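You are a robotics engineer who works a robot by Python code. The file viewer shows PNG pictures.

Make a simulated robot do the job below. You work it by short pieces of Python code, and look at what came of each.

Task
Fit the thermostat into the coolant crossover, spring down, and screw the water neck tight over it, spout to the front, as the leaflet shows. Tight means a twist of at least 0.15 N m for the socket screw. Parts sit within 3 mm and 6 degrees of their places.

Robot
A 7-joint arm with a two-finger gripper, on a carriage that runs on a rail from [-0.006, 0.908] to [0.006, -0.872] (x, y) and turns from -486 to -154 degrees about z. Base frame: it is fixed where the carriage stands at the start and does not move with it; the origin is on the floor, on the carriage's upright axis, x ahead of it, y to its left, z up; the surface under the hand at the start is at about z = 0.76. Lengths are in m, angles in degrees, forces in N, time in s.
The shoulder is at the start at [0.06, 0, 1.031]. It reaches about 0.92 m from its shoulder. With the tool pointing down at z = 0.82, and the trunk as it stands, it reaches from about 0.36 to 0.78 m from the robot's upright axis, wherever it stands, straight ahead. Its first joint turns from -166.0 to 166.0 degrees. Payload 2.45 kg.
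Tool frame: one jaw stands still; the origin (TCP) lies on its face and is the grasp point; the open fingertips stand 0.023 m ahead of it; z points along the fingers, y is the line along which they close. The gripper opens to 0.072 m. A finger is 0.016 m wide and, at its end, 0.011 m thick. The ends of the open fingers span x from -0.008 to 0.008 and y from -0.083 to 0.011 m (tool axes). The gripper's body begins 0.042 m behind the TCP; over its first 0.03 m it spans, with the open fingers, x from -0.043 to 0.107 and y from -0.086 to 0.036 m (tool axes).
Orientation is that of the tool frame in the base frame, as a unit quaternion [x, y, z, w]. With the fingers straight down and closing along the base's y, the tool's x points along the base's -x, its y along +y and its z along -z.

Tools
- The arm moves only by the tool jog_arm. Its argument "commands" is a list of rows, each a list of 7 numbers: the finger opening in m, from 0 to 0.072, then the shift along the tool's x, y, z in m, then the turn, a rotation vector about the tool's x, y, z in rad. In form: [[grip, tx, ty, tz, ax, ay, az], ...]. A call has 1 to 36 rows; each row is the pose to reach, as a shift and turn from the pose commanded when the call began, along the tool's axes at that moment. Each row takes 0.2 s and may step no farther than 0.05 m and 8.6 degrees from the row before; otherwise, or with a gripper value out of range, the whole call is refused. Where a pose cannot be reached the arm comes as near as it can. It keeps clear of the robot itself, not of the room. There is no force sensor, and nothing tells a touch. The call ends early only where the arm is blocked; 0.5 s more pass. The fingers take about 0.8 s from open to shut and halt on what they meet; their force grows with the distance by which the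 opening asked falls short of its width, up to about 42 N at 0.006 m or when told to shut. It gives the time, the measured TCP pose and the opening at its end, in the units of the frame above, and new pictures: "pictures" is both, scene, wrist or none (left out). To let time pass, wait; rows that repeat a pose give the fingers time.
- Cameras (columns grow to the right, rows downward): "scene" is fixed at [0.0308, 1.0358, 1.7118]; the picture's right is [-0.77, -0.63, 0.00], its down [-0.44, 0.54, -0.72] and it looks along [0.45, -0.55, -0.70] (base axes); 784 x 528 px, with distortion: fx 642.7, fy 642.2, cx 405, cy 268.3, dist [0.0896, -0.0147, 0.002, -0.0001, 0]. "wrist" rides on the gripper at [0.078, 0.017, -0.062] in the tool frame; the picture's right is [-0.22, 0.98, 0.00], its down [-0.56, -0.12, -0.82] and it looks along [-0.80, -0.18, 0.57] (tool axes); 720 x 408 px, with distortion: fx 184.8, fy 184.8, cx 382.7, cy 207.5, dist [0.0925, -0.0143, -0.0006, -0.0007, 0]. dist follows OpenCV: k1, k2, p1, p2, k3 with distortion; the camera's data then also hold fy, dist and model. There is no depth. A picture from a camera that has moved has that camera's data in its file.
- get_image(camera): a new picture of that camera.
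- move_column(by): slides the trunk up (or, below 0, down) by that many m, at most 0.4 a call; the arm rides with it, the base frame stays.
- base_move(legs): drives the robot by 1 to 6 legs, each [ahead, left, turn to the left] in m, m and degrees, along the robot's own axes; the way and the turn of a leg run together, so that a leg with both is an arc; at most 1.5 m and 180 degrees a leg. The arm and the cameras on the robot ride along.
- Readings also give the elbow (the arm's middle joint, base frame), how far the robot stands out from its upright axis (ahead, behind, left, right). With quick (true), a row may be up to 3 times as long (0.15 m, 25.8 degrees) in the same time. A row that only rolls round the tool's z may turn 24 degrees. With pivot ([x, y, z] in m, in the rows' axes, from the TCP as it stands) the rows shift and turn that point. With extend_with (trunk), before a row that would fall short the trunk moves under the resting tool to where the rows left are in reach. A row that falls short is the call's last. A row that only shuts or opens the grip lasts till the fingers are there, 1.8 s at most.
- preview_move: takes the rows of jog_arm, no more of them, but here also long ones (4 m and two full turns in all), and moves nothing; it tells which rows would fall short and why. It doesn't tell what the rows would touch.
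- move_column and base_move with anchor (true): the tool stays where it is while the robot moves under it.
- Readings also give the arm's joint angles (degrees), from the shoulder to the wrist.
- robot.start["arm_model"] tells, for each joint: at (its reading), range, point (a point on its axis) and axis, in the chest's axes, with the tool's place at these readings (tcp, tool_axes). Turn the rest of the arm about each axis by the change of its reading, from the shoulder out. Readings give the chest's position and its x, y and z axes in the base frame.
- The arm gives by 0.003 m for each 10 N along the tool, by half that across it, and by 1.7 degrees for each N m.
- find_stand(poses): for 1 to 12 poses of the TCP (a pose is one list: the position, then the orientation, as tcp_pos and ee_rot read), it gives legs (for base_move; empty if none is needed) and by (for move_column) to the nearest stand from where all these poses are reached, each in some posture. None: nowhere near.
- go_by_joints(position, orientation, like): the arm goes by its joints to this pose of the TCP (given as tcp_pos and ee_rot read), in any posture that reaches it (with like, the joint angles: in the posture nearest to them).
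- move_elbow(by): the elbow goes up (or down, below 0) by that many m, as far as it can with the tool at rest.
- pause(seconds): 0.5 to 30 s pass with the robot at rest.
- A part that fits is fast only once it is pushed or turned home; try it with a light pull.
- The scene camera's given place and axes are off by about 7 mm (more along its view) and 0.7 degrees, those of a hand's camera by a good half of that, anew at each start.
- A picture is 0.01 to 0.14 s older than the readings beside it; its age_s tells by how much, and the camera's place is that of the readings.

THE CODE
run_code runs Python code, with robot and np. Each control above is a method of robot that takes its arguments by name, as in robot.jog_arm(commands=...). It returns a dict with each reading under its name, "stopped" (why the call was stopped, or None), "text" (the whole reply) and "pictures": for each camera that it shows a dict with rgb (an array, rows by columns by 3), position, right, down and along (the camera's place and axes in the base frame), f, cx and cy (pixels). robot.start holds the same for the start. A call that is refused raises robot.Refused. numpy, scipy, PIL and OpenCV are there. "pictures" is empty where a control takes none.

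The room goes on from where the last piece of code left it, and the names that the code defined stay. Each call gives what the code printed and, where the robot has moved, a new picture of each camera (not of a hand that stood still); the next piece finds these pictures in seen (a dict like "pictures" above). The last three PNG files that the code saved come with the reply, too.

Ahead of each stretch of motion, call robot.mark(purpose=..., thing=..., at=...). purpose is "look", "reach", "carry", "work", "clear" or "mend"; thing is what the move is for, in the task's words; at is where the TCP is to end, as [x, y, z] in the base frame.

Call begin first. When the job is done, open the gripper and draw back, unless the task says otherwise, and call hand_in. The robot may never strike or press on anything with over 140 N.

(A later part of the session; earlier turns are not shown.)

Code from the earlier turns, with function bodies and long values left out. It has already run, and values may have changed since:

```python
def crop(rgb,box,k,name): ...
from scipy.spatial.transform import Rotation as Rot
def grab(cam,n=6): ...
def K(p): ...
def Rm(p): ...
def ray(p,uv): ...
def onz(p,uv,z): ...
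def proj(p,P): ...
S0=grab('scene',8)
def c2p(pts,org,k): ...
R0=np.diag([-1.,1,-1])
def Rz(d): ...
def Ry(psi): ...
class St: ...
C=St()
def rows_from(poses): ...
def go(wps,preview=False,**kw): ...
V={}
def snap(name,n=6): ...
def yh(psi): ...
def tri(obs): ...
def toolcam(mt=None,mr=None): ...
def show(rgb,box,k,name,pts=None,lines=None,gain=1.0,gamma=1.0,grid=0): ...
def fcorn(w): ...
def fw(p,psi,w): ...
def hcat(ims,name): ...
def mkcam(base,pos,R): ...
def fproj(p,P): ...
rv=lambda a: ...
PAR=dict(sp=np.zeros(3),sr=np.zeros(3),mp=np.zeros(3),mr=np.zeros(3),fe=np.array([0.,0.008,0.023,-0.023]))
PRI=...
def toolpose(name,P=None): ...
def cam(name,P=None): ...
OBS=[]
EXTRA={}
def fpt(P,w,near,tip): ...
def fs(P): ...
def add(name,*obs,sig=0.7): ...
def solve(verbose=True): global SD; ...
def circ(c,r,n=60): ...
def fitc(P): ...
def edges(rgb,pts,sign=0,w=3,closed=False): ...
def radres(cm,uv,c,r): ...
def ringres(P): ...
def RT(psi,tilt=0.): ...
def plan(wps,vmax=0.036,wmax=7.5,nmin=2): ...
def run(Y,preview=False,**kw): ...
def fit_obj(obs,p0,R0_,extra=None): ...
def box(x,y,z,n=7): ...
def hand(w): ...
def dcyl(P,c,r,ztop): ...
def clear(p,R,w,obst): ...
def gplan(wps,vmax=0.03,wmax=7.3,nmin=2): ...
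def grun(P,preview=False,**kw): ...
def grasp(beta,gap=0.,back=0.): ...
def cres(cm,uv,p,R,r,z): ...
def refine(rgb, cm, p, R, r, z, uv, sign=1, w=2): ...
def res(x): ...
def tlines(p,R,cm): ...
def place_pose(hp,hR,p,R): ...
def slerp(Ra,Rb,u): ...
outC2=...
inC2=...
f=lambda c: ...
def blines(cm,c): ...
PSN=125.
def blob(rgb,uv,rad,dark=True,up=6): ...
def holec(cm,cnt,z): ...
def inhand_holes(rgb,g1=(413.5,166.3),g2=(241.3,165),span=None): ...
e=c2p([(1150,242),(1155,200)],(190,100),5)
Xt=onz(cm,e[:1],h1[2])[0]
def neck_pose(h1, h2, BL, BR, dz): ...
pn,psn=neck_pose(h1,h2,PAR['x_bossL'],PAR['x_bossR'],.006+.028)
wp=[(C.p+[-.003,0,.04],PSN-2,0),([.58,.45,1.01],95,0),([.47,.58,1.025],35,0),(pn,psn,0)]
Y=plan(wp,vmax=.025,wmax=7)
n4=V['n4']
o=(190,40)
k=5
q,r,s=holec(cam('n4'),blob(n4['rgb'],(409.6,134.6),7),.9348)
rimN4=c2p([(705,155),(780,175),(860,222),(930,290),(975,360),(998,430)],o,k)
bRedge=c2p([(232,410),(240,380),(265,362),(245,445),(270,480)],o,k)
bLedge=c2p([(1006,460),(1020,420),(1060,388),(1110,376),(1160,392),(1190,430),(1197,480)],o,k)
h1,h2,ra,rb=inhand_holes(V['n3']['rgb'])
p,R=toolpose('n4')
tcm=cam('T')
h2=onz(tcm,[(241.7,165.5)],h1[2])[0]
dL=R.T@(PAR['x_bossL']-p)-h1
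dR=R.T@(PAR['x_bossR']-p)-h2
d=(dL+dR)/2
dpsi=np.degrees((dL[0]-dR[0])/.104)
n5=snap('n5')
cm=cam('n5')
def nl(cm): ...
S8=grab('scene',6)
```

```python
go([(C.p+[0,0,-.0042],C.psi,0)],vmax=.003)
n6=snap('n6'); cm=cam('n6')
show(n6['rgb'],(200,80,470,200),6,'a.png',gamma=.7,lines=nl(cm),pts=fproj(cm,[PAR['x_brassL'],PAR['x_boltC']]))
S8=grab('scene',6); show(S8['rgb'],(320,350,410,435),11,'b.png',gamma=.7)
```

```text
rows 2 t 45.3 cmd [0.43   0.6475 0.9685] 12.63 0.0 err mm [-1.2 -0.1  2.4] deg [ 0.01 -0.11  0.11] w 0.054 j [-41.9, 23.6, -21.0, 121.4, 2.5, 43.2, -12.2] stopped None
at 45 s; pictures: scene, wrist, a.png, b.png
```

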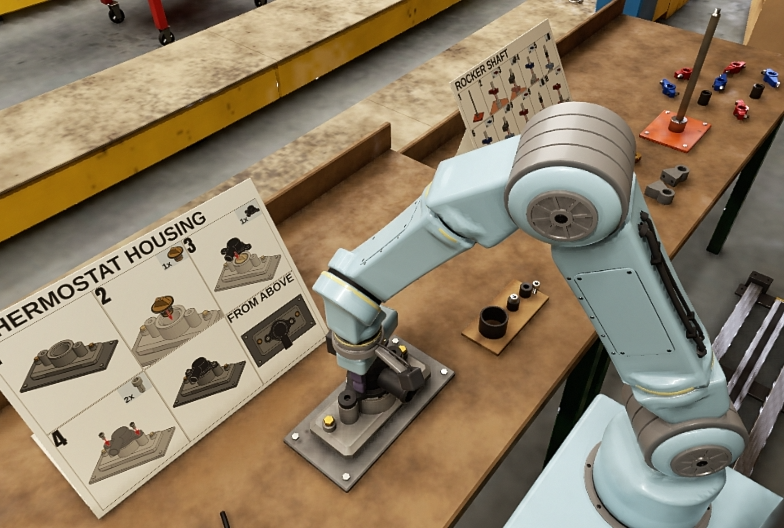

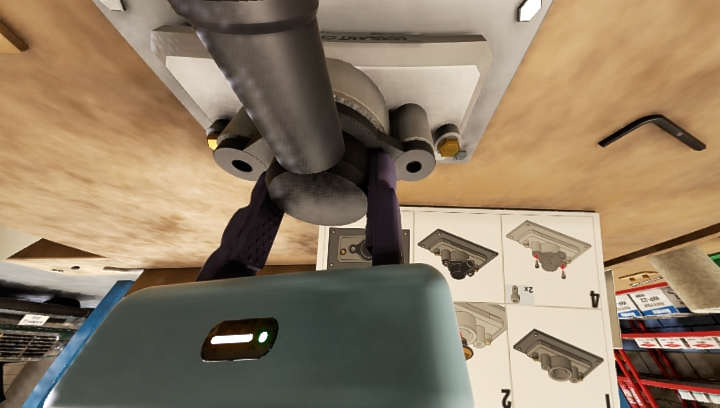

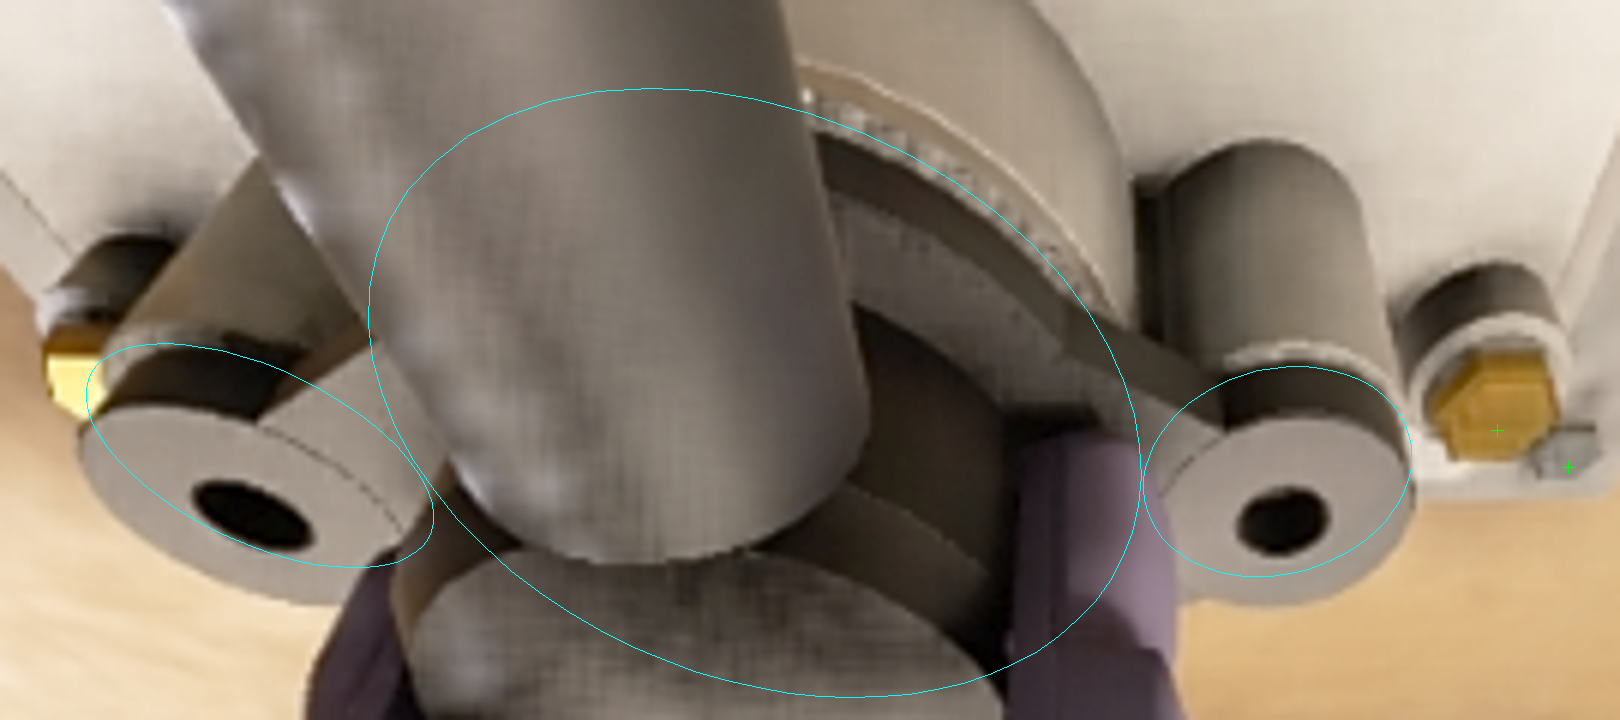

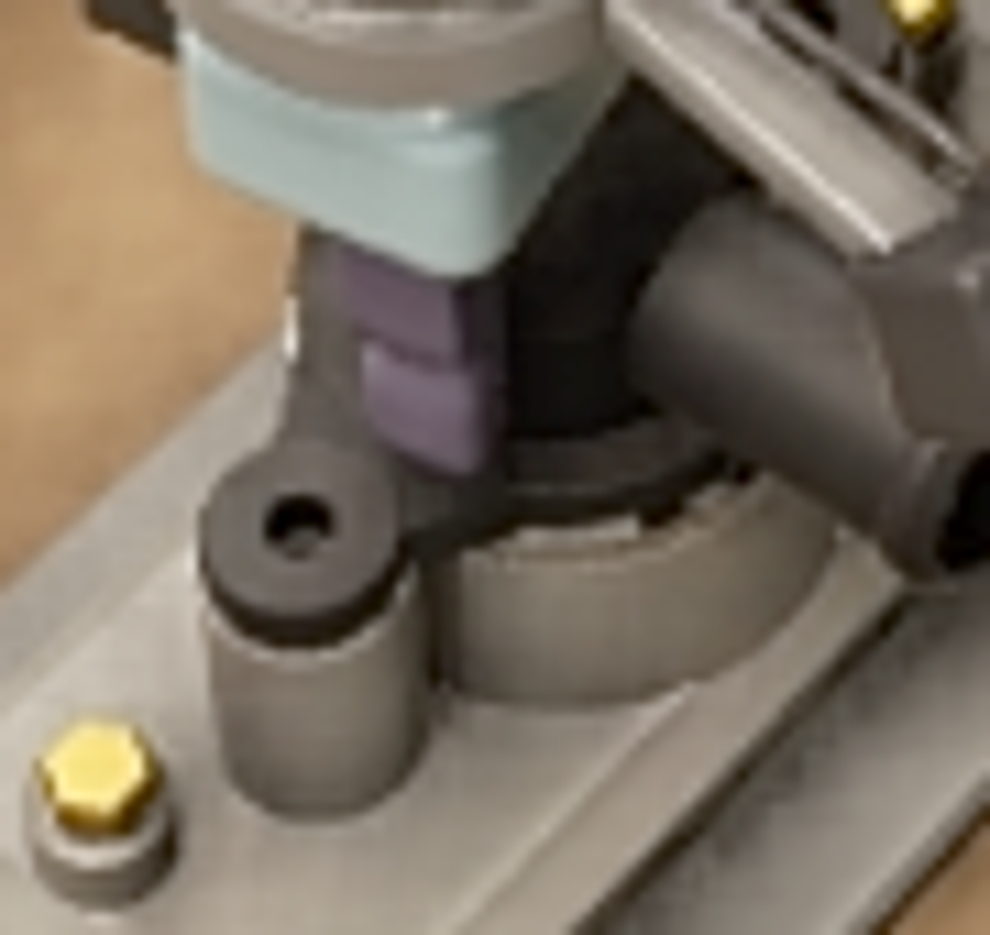

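```python
def drop(view,X,uv):
    cm=cam(view); ts=np.arange(0,.02,.0001); e=np.linalg.norm(fproj(cm,X-np.c_[0*ts,0*ts,ts])-uv,axis=1); return X[2]-ts[e.argmin()],e.min()
print('table by tray',drop('t3',PAR['x_trayC'],c2p((1226,88),(250,50),7)),drop('t2',PAR['x_trayC'],c2p((1086,104),(230,20),6)))
print('table by plate',drop('m1',PAR['x_plateB'],c2p((352,135),(250,20),6)))
print('neck top on table',PAR['x_nh1'][2])
hcat([show(V[n]['rgb'],(385,95,470,185),7,None,gamma=.55) for n in('n3','n6')],'a.png')
hcat([show(V[n]['rgb'],(200,105,280,185),7,None,gamma=.5) for n in('n3','n6')],'b.png')
show(V['c4']['rgb'],(500,55,625,140),9,'c.png',gamma=.6)
o=(200,80);k=6
add('brassL',('n6',c2p((1494,407),o,k)),('n5',c2p((1488,402),o,k)),sig=.4)
add('boltC',('n6',c2p((1565,452),o,k)),('n5',c2p((1560,448),o,k)),sig=.4)
for n in('n5','n6'): PRI['v_'+n]=(np.zeros(6),np.array([.001,.001,.004 if n=='n6' else .001]+[.0012]*3))
solve(False); print(PAR['v_n5'],PAR['v_n6']); p,R=toolpose('n6'); print(R.T@(PAR['x_bossL']-p)-h1,R.T@(PAR['x_bossR']-p)-h2)
```

```text
table by tray (np.float64(0.8602183325531114), np.float64(1.045019787012963)) (np.float64(0.8599183325531113), np.float64(1.5622815964914334))
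table by plate (np.float64(0.8602359043050917), np.float64(0.8946567974847265))
neck top on table 0.8692223272132337
[-0.0002 -0.0001 -0.0002 -0.0002  0.0002  0.0001] [ 0.001   0.0003  0.0009  0.0006 -0.0006 -0.0003]
[ 0.0016 -0.0003  0.0073] [ 0.0017 -0.0004  0.0073]
at 45 s; pictures: a.png, b.png, c.png
```

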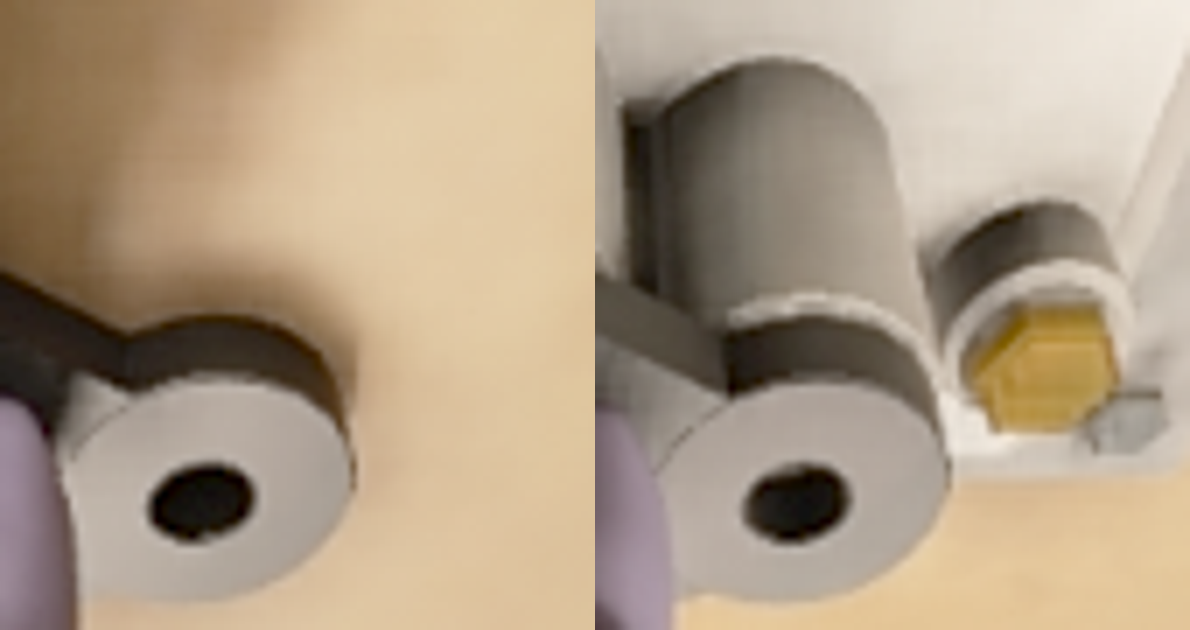

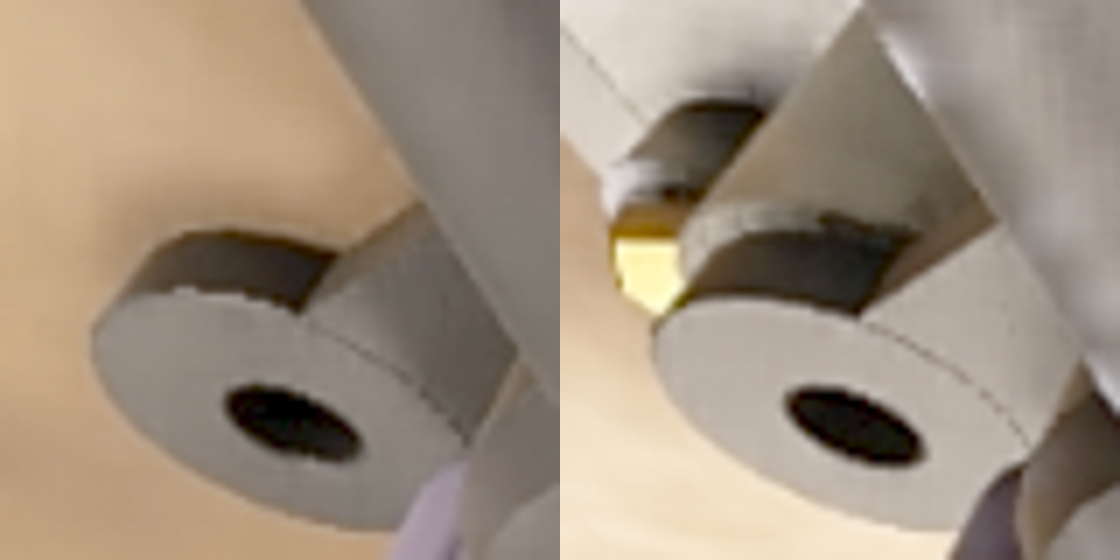

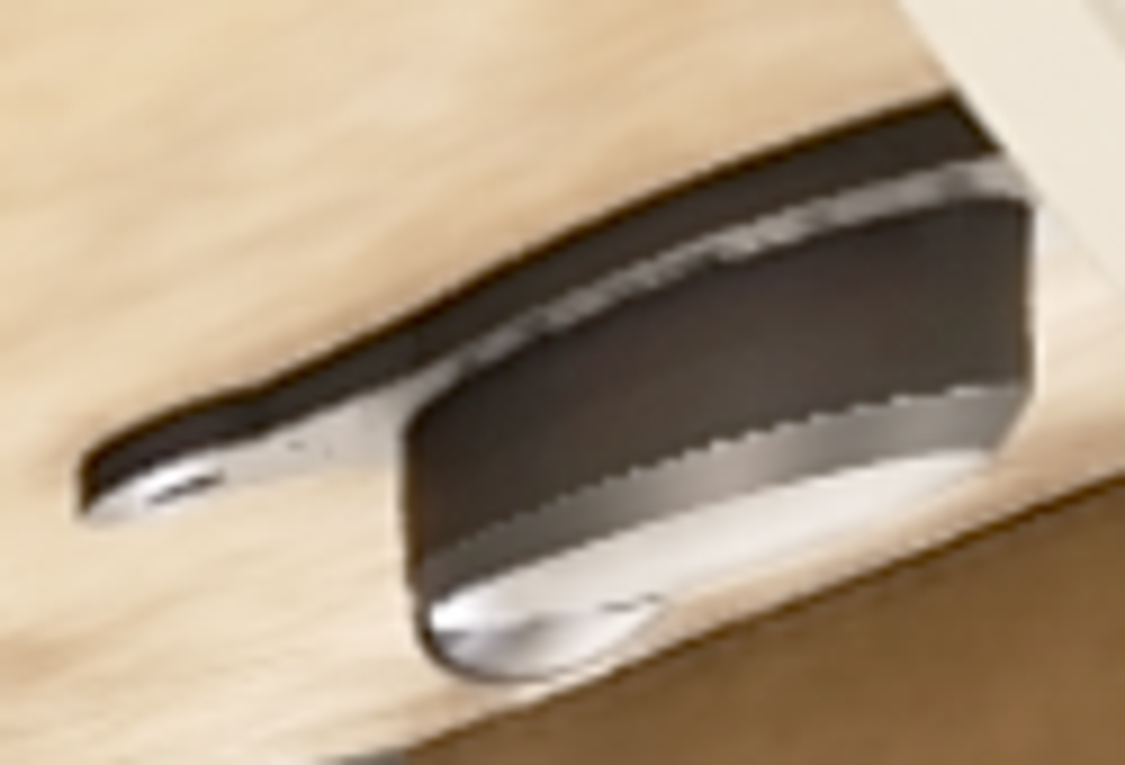

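```python
OBS[:]=[o for o in OBS if o[1]!='n6']
robot.mark(purpose='clear',thing='water neck',at=list(C.p+[0,0.005,0.05]))
p_=C.p.copy(); ps=C.psi; y_=yh(ps)
run([[*(p_+[0,0,.002]),ps,.067],[*(p_+y_*.003+[0,0,.004]),ps,.067],[*(p_+y_*.005+[0,0,.016]),ps,.067],[*(p_+y_*.005+[0,0,.038]),ps,.067],[*(p_+y_*.005+[0,0,.05]),ps,.067]])
n7=snap('n7'); cm=cam('n7')
show(n7['rgb'],(230,50,460,170),7,'a.png',gamma=.6,lines=[fproj(cm,circ(PAR[n]+[0,0,.009],r)) for n in('x_bossL','x_bossR') for r in (.0047,.0134)],pts=fproj(cm,[PAR['x_brassL'],PAR['x_boltC']]))
S8=grab('scene',6); show(S8['rgb'],(320,335,420,435),11,'b.png',gamma=.6,lines=[fproj(cam('S'),circ(PAR[n]+[0,0,.009],r)) for n in('x_bossL','x_bossR') for r in (.0047,.0134)])
```

```text
rows 5 t 46.7 cmd [0.4289 0.6524 1.0185] 12.63 0.0 err mm [ 0.3 -0.3 -1.4] deg [ 0.01 -0.11  0.11] w 0.0672 j [-44.2, 18.8, -22.5, 118.1, -3.7, 52.2, -10.7] stopped None
at 47 s; pictures: scene, wrist, a.png, b.png
```

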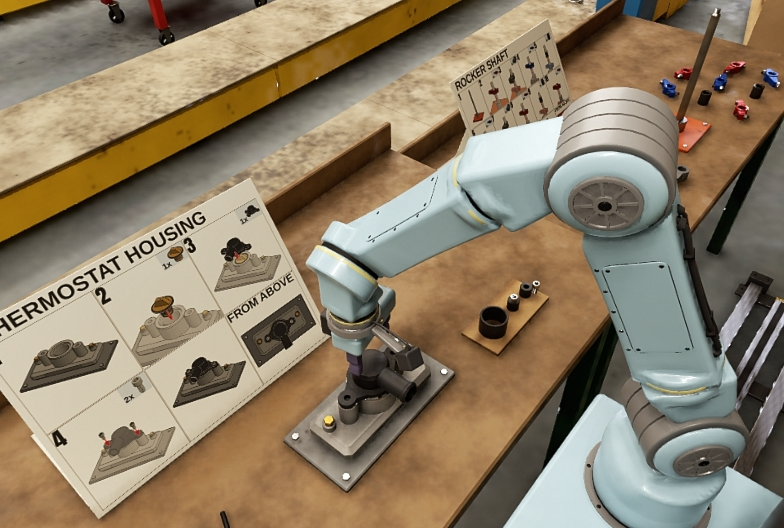

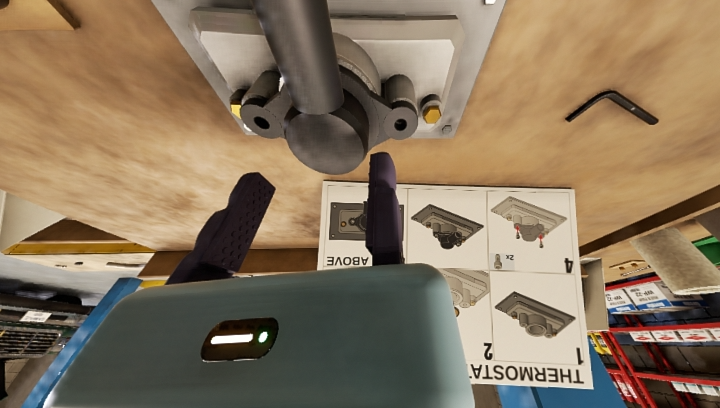

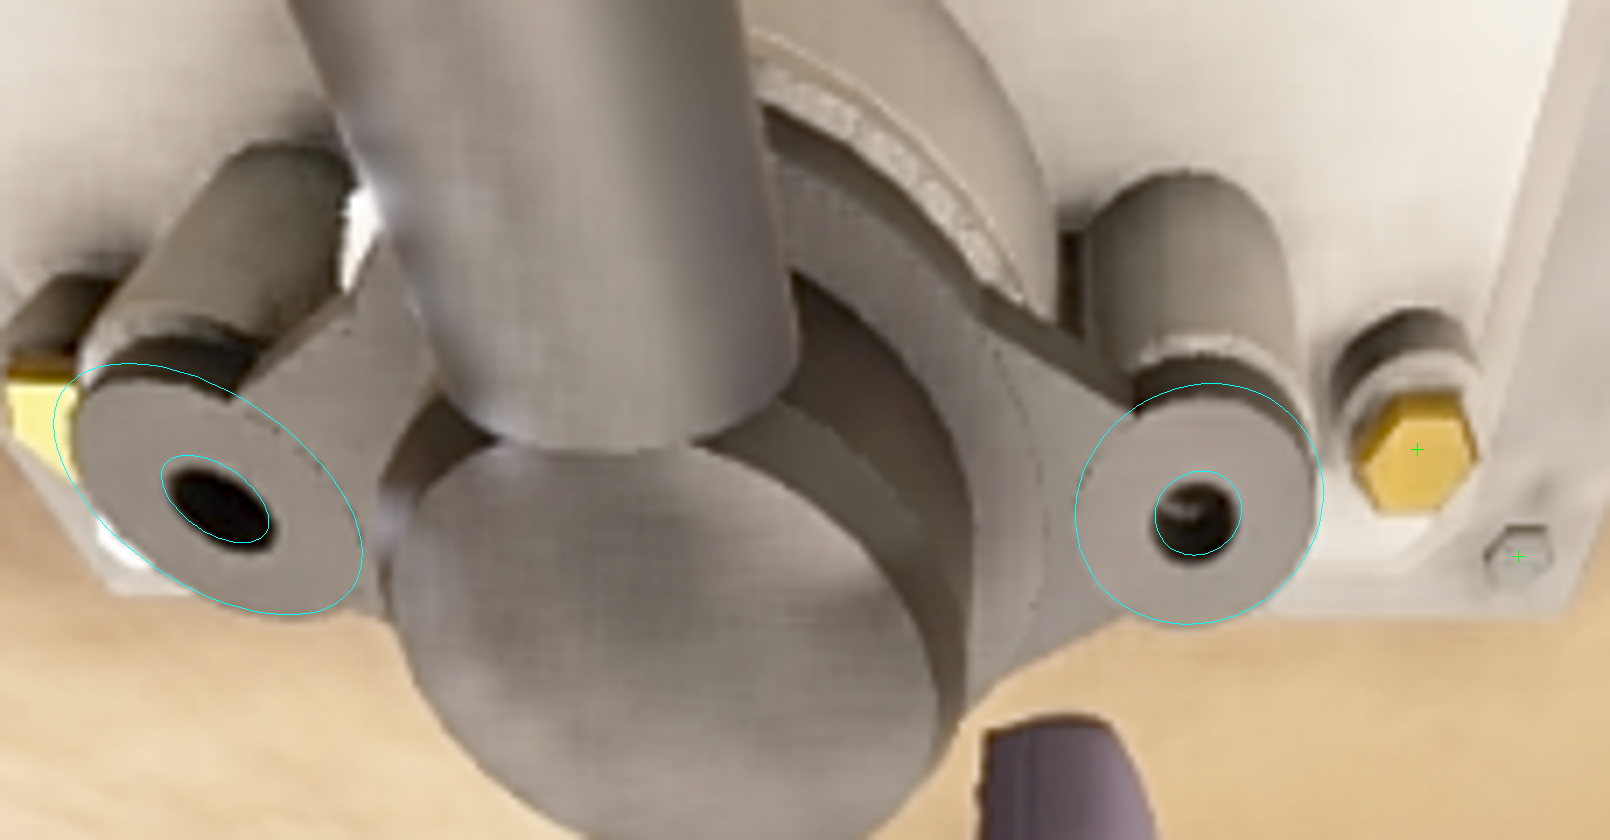

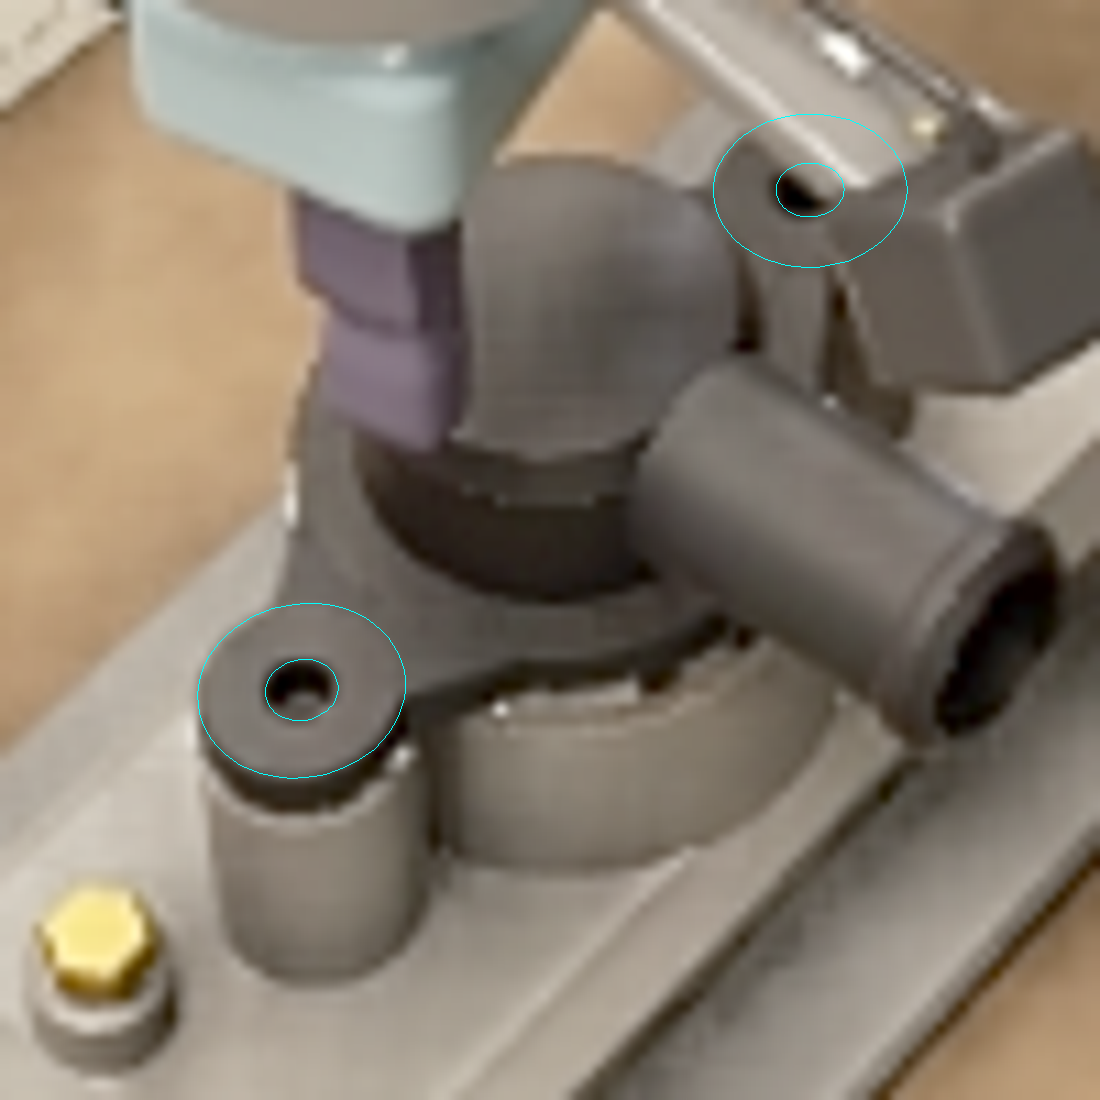

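```python
o=(230,50);k=7
add('brassL',('n7',c2p((1417,453),o,k)),sig=.4); add('boltC',('n7',c2p((1518,556),o,k)),sig=.4)
add('earL',('n7',c2p((1194,523),o,k)),('S',c2p((300,688),(320,335),11)),sig=.3)
s1=PAR['x_screw1'].copy(); PS1=92.
tgt=np.r_[s1[:2],0.937]+yh(PS1)*0.011
wp=[([.415,.55,1.03],35,.05),([.375,.37,.985],80,.023),(tgt,PS1,.023)]
Y=plan(wp); run(Y,True)
robot.mark(purpose='reach',thing='socket screw',at=list(np.r_[s1[:2],0.912]+yh(PS1)*0.0065))
run(Y)
p=snap('s1'); show(p['rgb'],(260,0,460,200),6,'a.png',gamma=.7,pts=fproj(cam('s1'),[s1,PAR['x_screw2'],PAR['x_hold2']]))
S9=grab('scene',6); show(S9['rgb'],(320,335,420,435),11,'b.png',gamma=.6,lines=[fproj(cam('S'),circ(PAR[n]+[0,0,.009],r)) for n in('x_bossL','x_bossR') for r in (.0047,.0134)])
```

```text
every row is in reach
rows 13 t 49.7 cmd [0.3673 0.3105 0.937 ] 92.0 0.0 err mm [-0.6 -1.2 -1.4] deg [-0.16 -0.   -0.22] w 0.0225 j [14.6, 21.6, -15.8, 134.6, 6.2, 29.1, -140.7] stopped None
at 50 s; pictures: scene, wrist, a.png, b.png
```

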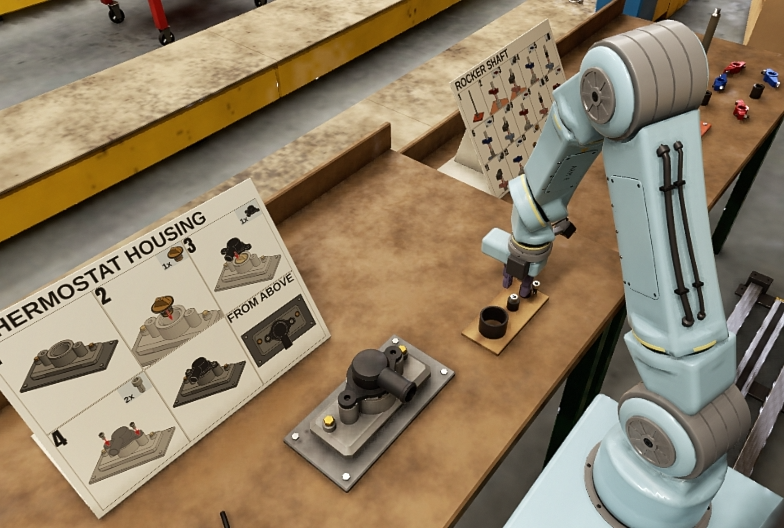

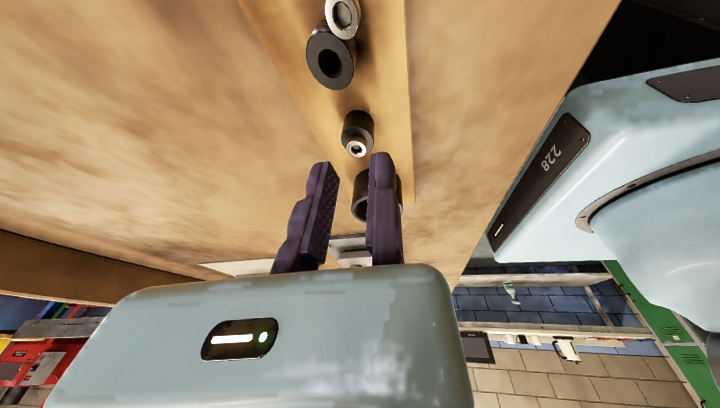

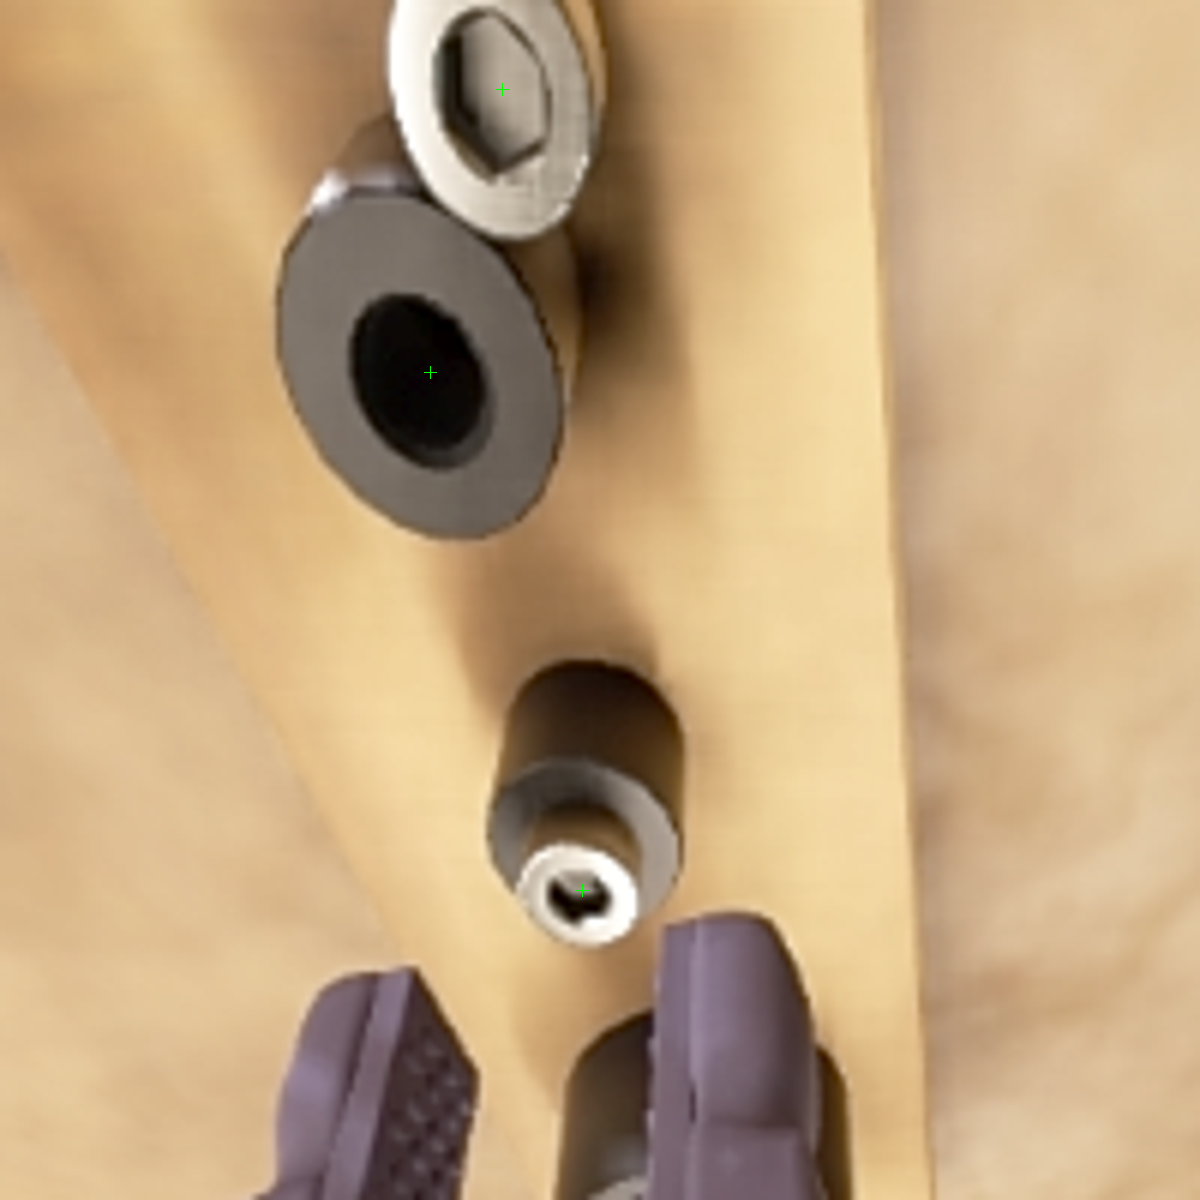

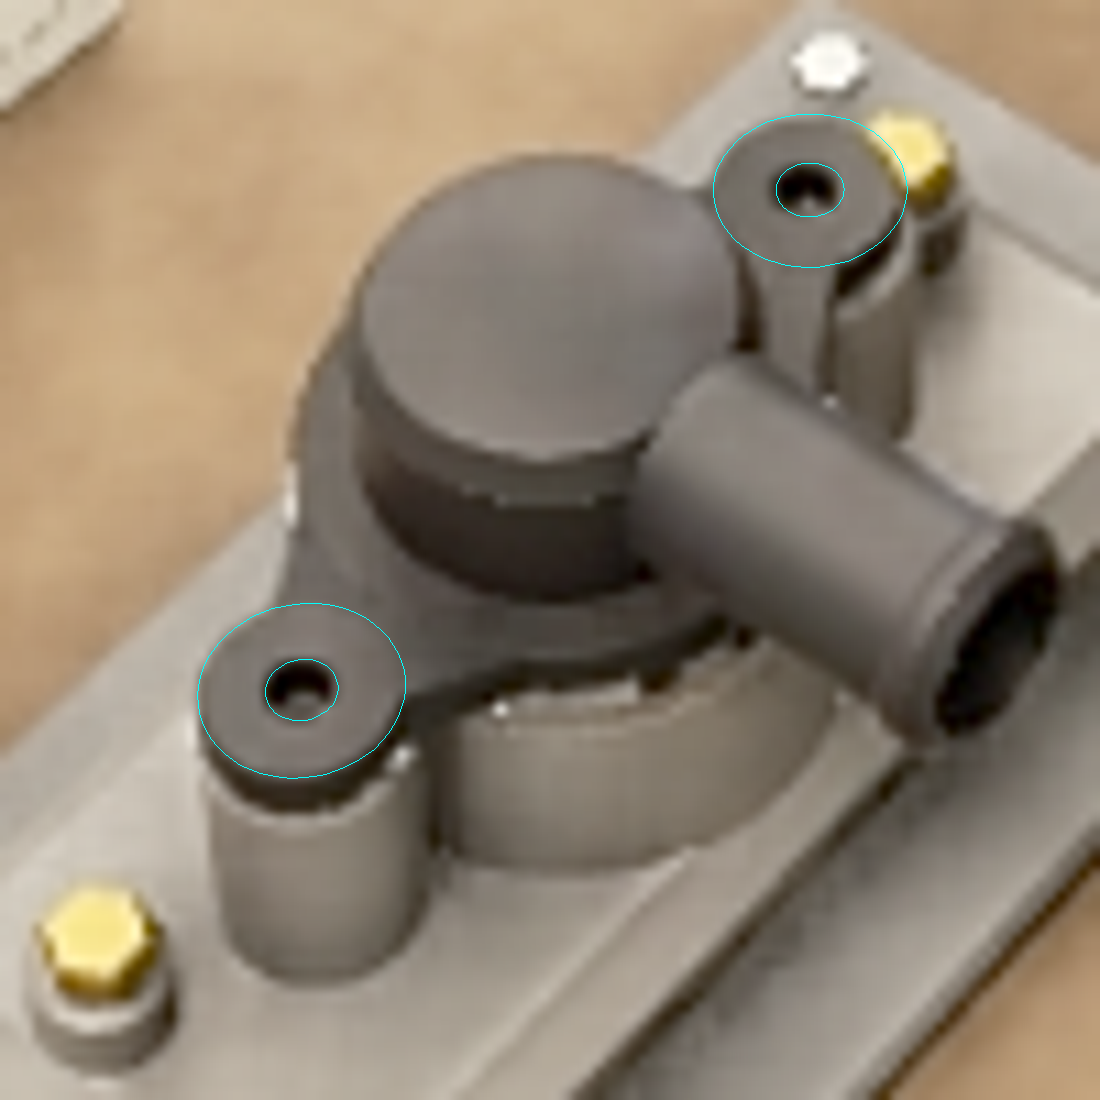

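```python
add('earR',('n7',c2p((222,510),(230,50),7)),('S',c2p((807,188),(320,335),11)),sig=.3)
o=(260,0);k=6
add('screw1',('s1',c2p((578,894),o,k)),sig=.3); add('screw2',('s1',c2p((493,96),o,k)),sig=.6); add('hold2',('s1',c2p((422,384),o,k)),sig=.6)
add('trayD',('s1',(414.5,202)),sig=1)
EXTRA['ears']=lambda P:np.r_[(P['x_earL'][2]-P['x_earR'][2])/.0002,(P['x_earL'][2]-P['x_bossL'][2]-.009)/.0005]
solve(False)
for kk in ('mp','mr','v_s1','x_screw1','x_screw2','x_hold2','x_earL','x_earR','x_bossL','x_bossR'): print(kk,PAR[kk],np.round(SD[kk]*1e3,2))
cm=cam('s1')
print('head r',fitc(onz(cm,c2p([(516,890),(540,850),(575,840),(615,855),(638,900),(620,938),(590,948),(545,930)],o,k),PAR['x_screw1'][2])))
print('holder',fitc(onz(cm,c2p([(278,300),(310,215),(370,187),(450,210),(520,280),(565,390),(545,490),(470,540),(390,515),(310,420)],o,k),PAR['x_hold2'][2])))
p,R=toolpose('s1'); ct=R.T@(PAR['x_screw1']-p); print(ct)
go([(C.p+C.R@[ct[0],ct[1]+.0065+.003,ct[2]-.023+.006],PS1,.023)],vmax=.009)
p=snap('s2'); show(p['rgb'],(300,100,420,220),10,'a.png',gamma=.7,pts=fproj(cam('s2'),[PAR['x_screw1']]))
```

```text
mp [-0.0053  0.0048  0.0018] [0.42 0.33 0.63]
mr [ 0.0001 -0.0049 -0.0105] [1.86 2.34 2.17]
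v_s1 [-0.0003 -0.     -0.0001 -0.0001  0.0001  0.    ] [0.39 0.47 0.48 1.49 1.49 1.47]
x_screw1 [0.3784 0.3109 0.8961] [0.39 0.49 0.73]
x_screw2 [0.3667 0.2549 0.8926] [0.46 0.53 0.96]
x_hold2 [0.3787 0.2692 0.888 ] [0.47 0.53 0.91]
x_earL [0.4359 0.6725 0.9435] [0.54 0.42 0.79]
x_earR [0.4378 0.5683 0.9435] [0.54 0.61 0.82]
x_bossL [0.4358 0.6727 0.9344] [0.46 0.39 0.68]
x_bossR [0.4362 0.5687 0.9344] [0.4  0.44 0.68]
head r (array([0.3784, 0.3112]), np.float64(0.0066865774435987775), np.float64(0.0002333681561985857))
holder (array([0.3784, 0.2692]), np.float64(0.010716523852190813), np.float64(0.00020293522913640216))
[-0.0001 -0.0114  0.0407]
rows 4 t 50.8 cmd [0.3692 0.3107 0.9133] 92.0 0.0 err mm [ 0.9 -0.2 -0.3] deg [-0.16 -0.   -0.22] w 0.0225 j [16.5, 24.9, -13.3, 135.1, 9.3, 24.5, -140.9] stopped None
at 51 s; pictures: scene, wrist, a.png
```

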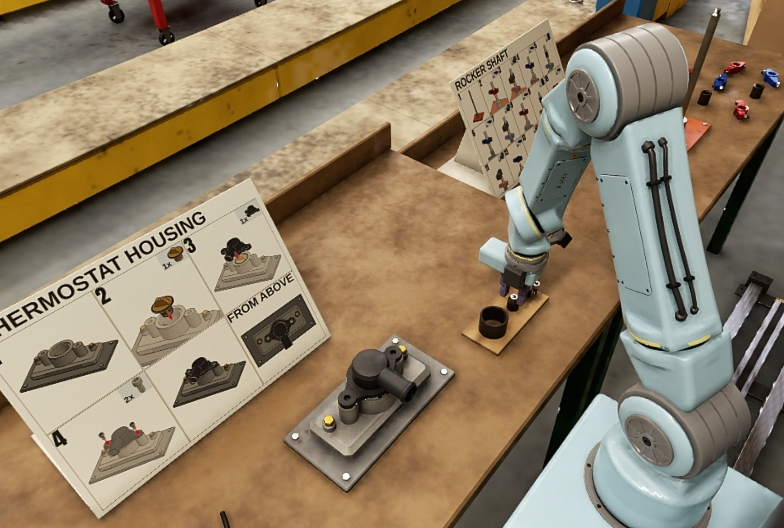

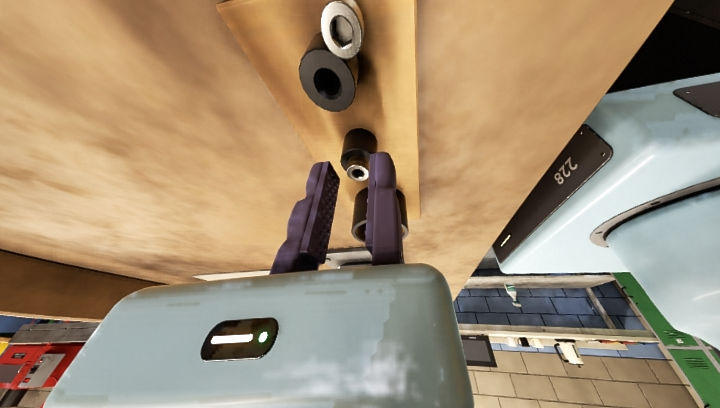

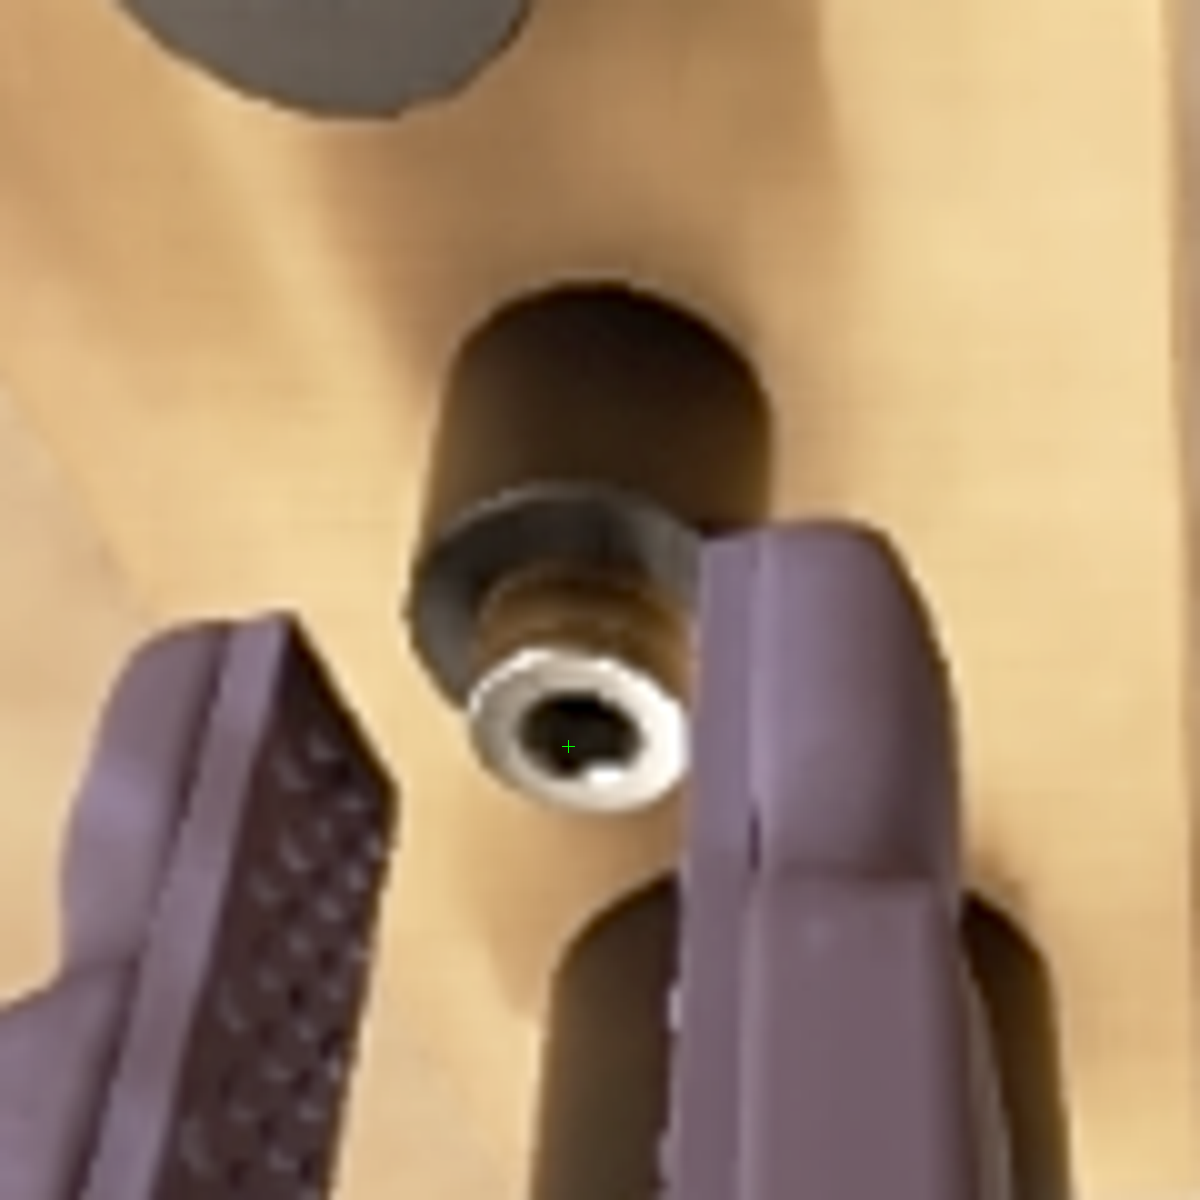

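```python
s2=V['s2']
add('screw1',('s2',c2p((582,730),(300,100),10)),sig=.3)
q,r,s=holec(cam('s2'),blob(s2['rgb'],(327,80),20),.888); print(q,r,s)
show(s2['rgb'],(285,0,385,120),8,'b.png',gamma=.6,pts=[q]+list(fproj(cam('s2'),[PAR['x_screw2'],PAR['x_hold2']])))
add('trayD',('s2',(422,218.5)),sig=1.5)
solve(False); print(PAR['v_s2'],PAR['x_screw1'])
p,R=toolpose('s2'); ct=R.T@(PAR['x_screw1']-p); print(ct)
```

```text
[327.6327  83.7212] 0.005239575210755048 0.0003891470200037763
[ 0.0005  0.0002  0.0003 -0.0001 -0.0002 -0.0001] [0.3782 0.3106 0.8958]
[ 0.0005 -0.0083  0.0178]
at 51 s; pictures: b.png
```

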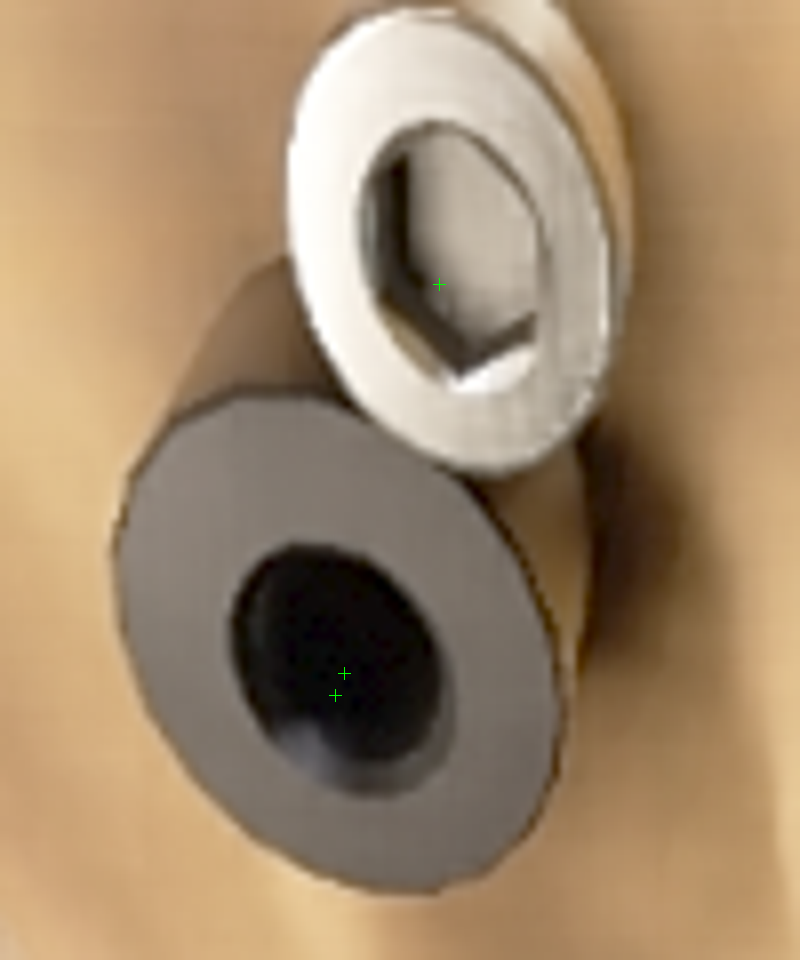

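```python
OBS[:]=[o for o in OBS if not(o[1]=='s1' and o[0] in('screw2','hold2'))]
A1=c2p([(433,80),(450,25),(482,5),(525,35),(552,105),(540,160),(508,180),(462,155)],(260,0),6); B1=c2p([(349,365),(370,310),(405,292),(455,312),(492,380),(483,445),(440,470),(385,445)],(260,0),6)
A2=c2p([(358,230),(385,145),(440,120),(510,170),(550,270),(535,360),(480,393),(410,360),(372,295)],(285,0),8); B2_=c2p([(228,640),(255,565),(310,543),(390,570),(445,660),(455,720),(425,780),(370,797),(300,770),(250,710)],(285,0),8)
PAR['r_s']=np.array([.0037,.005])
EXTRA['s2']=lambda P:np.r_[radres(cam('s1',P),A1,P['x_screw2'],P['r_s'][0]),radres(cam('s2',P),A2,P['x_screw2'],P['r_s'][0]),radres(cam('s1',P),B1,P['x_hold2'],P['r_s'][1]),radres(cam('s2',P),B2_,P['x_hold2'],P['r_s'][1])]/.7
solve(False)
for kk in ('v_s1','v_s2','x_screw1','x_screw2','x_hold2','r_s'): print(kk,PAR[kk],np.round(SD[kk]*1e3,2))
p,R=toolpose('s2'); ct=R.T@(PAR['x_screw1']-p); print(ct)
q=C.p+C.R@[ct[0],ct[1]+.0065,ct[2]-.0165]
run([[*(C.p+q)/2,PS1,.019],[*q,PS1,.0155],[*q,PS1,0.],[*q,PS1,0.]])
p=snap('s3'); 
robot.mark(purpose='carry',thing='socket screw',at=[.436,.666,.975])
go([(C.p+[0,0,.035],PS1,0)],vmax=.012)
p=snap('s4'); hcat([show(V[n]['rgb'],(325,115,405,205),9,None,gamma=.7) for n in ('s3','s4')],'a.png')
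```

```text
v_s1 [-0.0005 -0.0002 -0.0004 -0.0003  0.0002  0.    ] [0.35 0.36 0.45 1.49 1.5  1.43]
v_s2 [ 0.0005  0.0002  0.0003  0.     -0.0001 -0.0001] [0.35 0.37 0.41 1.49 1.5  1.44]
x_screw1 [0.3781 0.3106 0.8958] [0.35 0.44 0.69]
x_screw2 [0.3665 0.2548 0.8925] [0.4  0.44 0.92]
x_hold2 [0.3786 0.269  0.8877] [0.4  0.44 0.86]
r_s [0.0037 0.0055] [0.06 0.08]
[ 0.0005 -0.0084  0.0178]
rows 4 t 52.1 cmd [0.3711 0.3103 0.912 ] 92.0 0.0 err mm [-0.9 -0.3  1.8] deg [-0.16 -0.   -0.22] w 0.0119 j [16.7, 25.1, -13.1, 134.9, 9.4, 24.4, -141.0] stopped None
rows 4 t 53.4 cmd [0.3711 0.3103 0.947 ] 92.0 0.0 err mm [-0.2  1.6 -1.1] deg [-0.16 -0.   -0.22] w 0.0119 j [13.9, 20.4, -15.9, 133.6, 4.0, 31.4, -139.2] stopped None
at 53 s; pictures: scene, wrist, a.png
```

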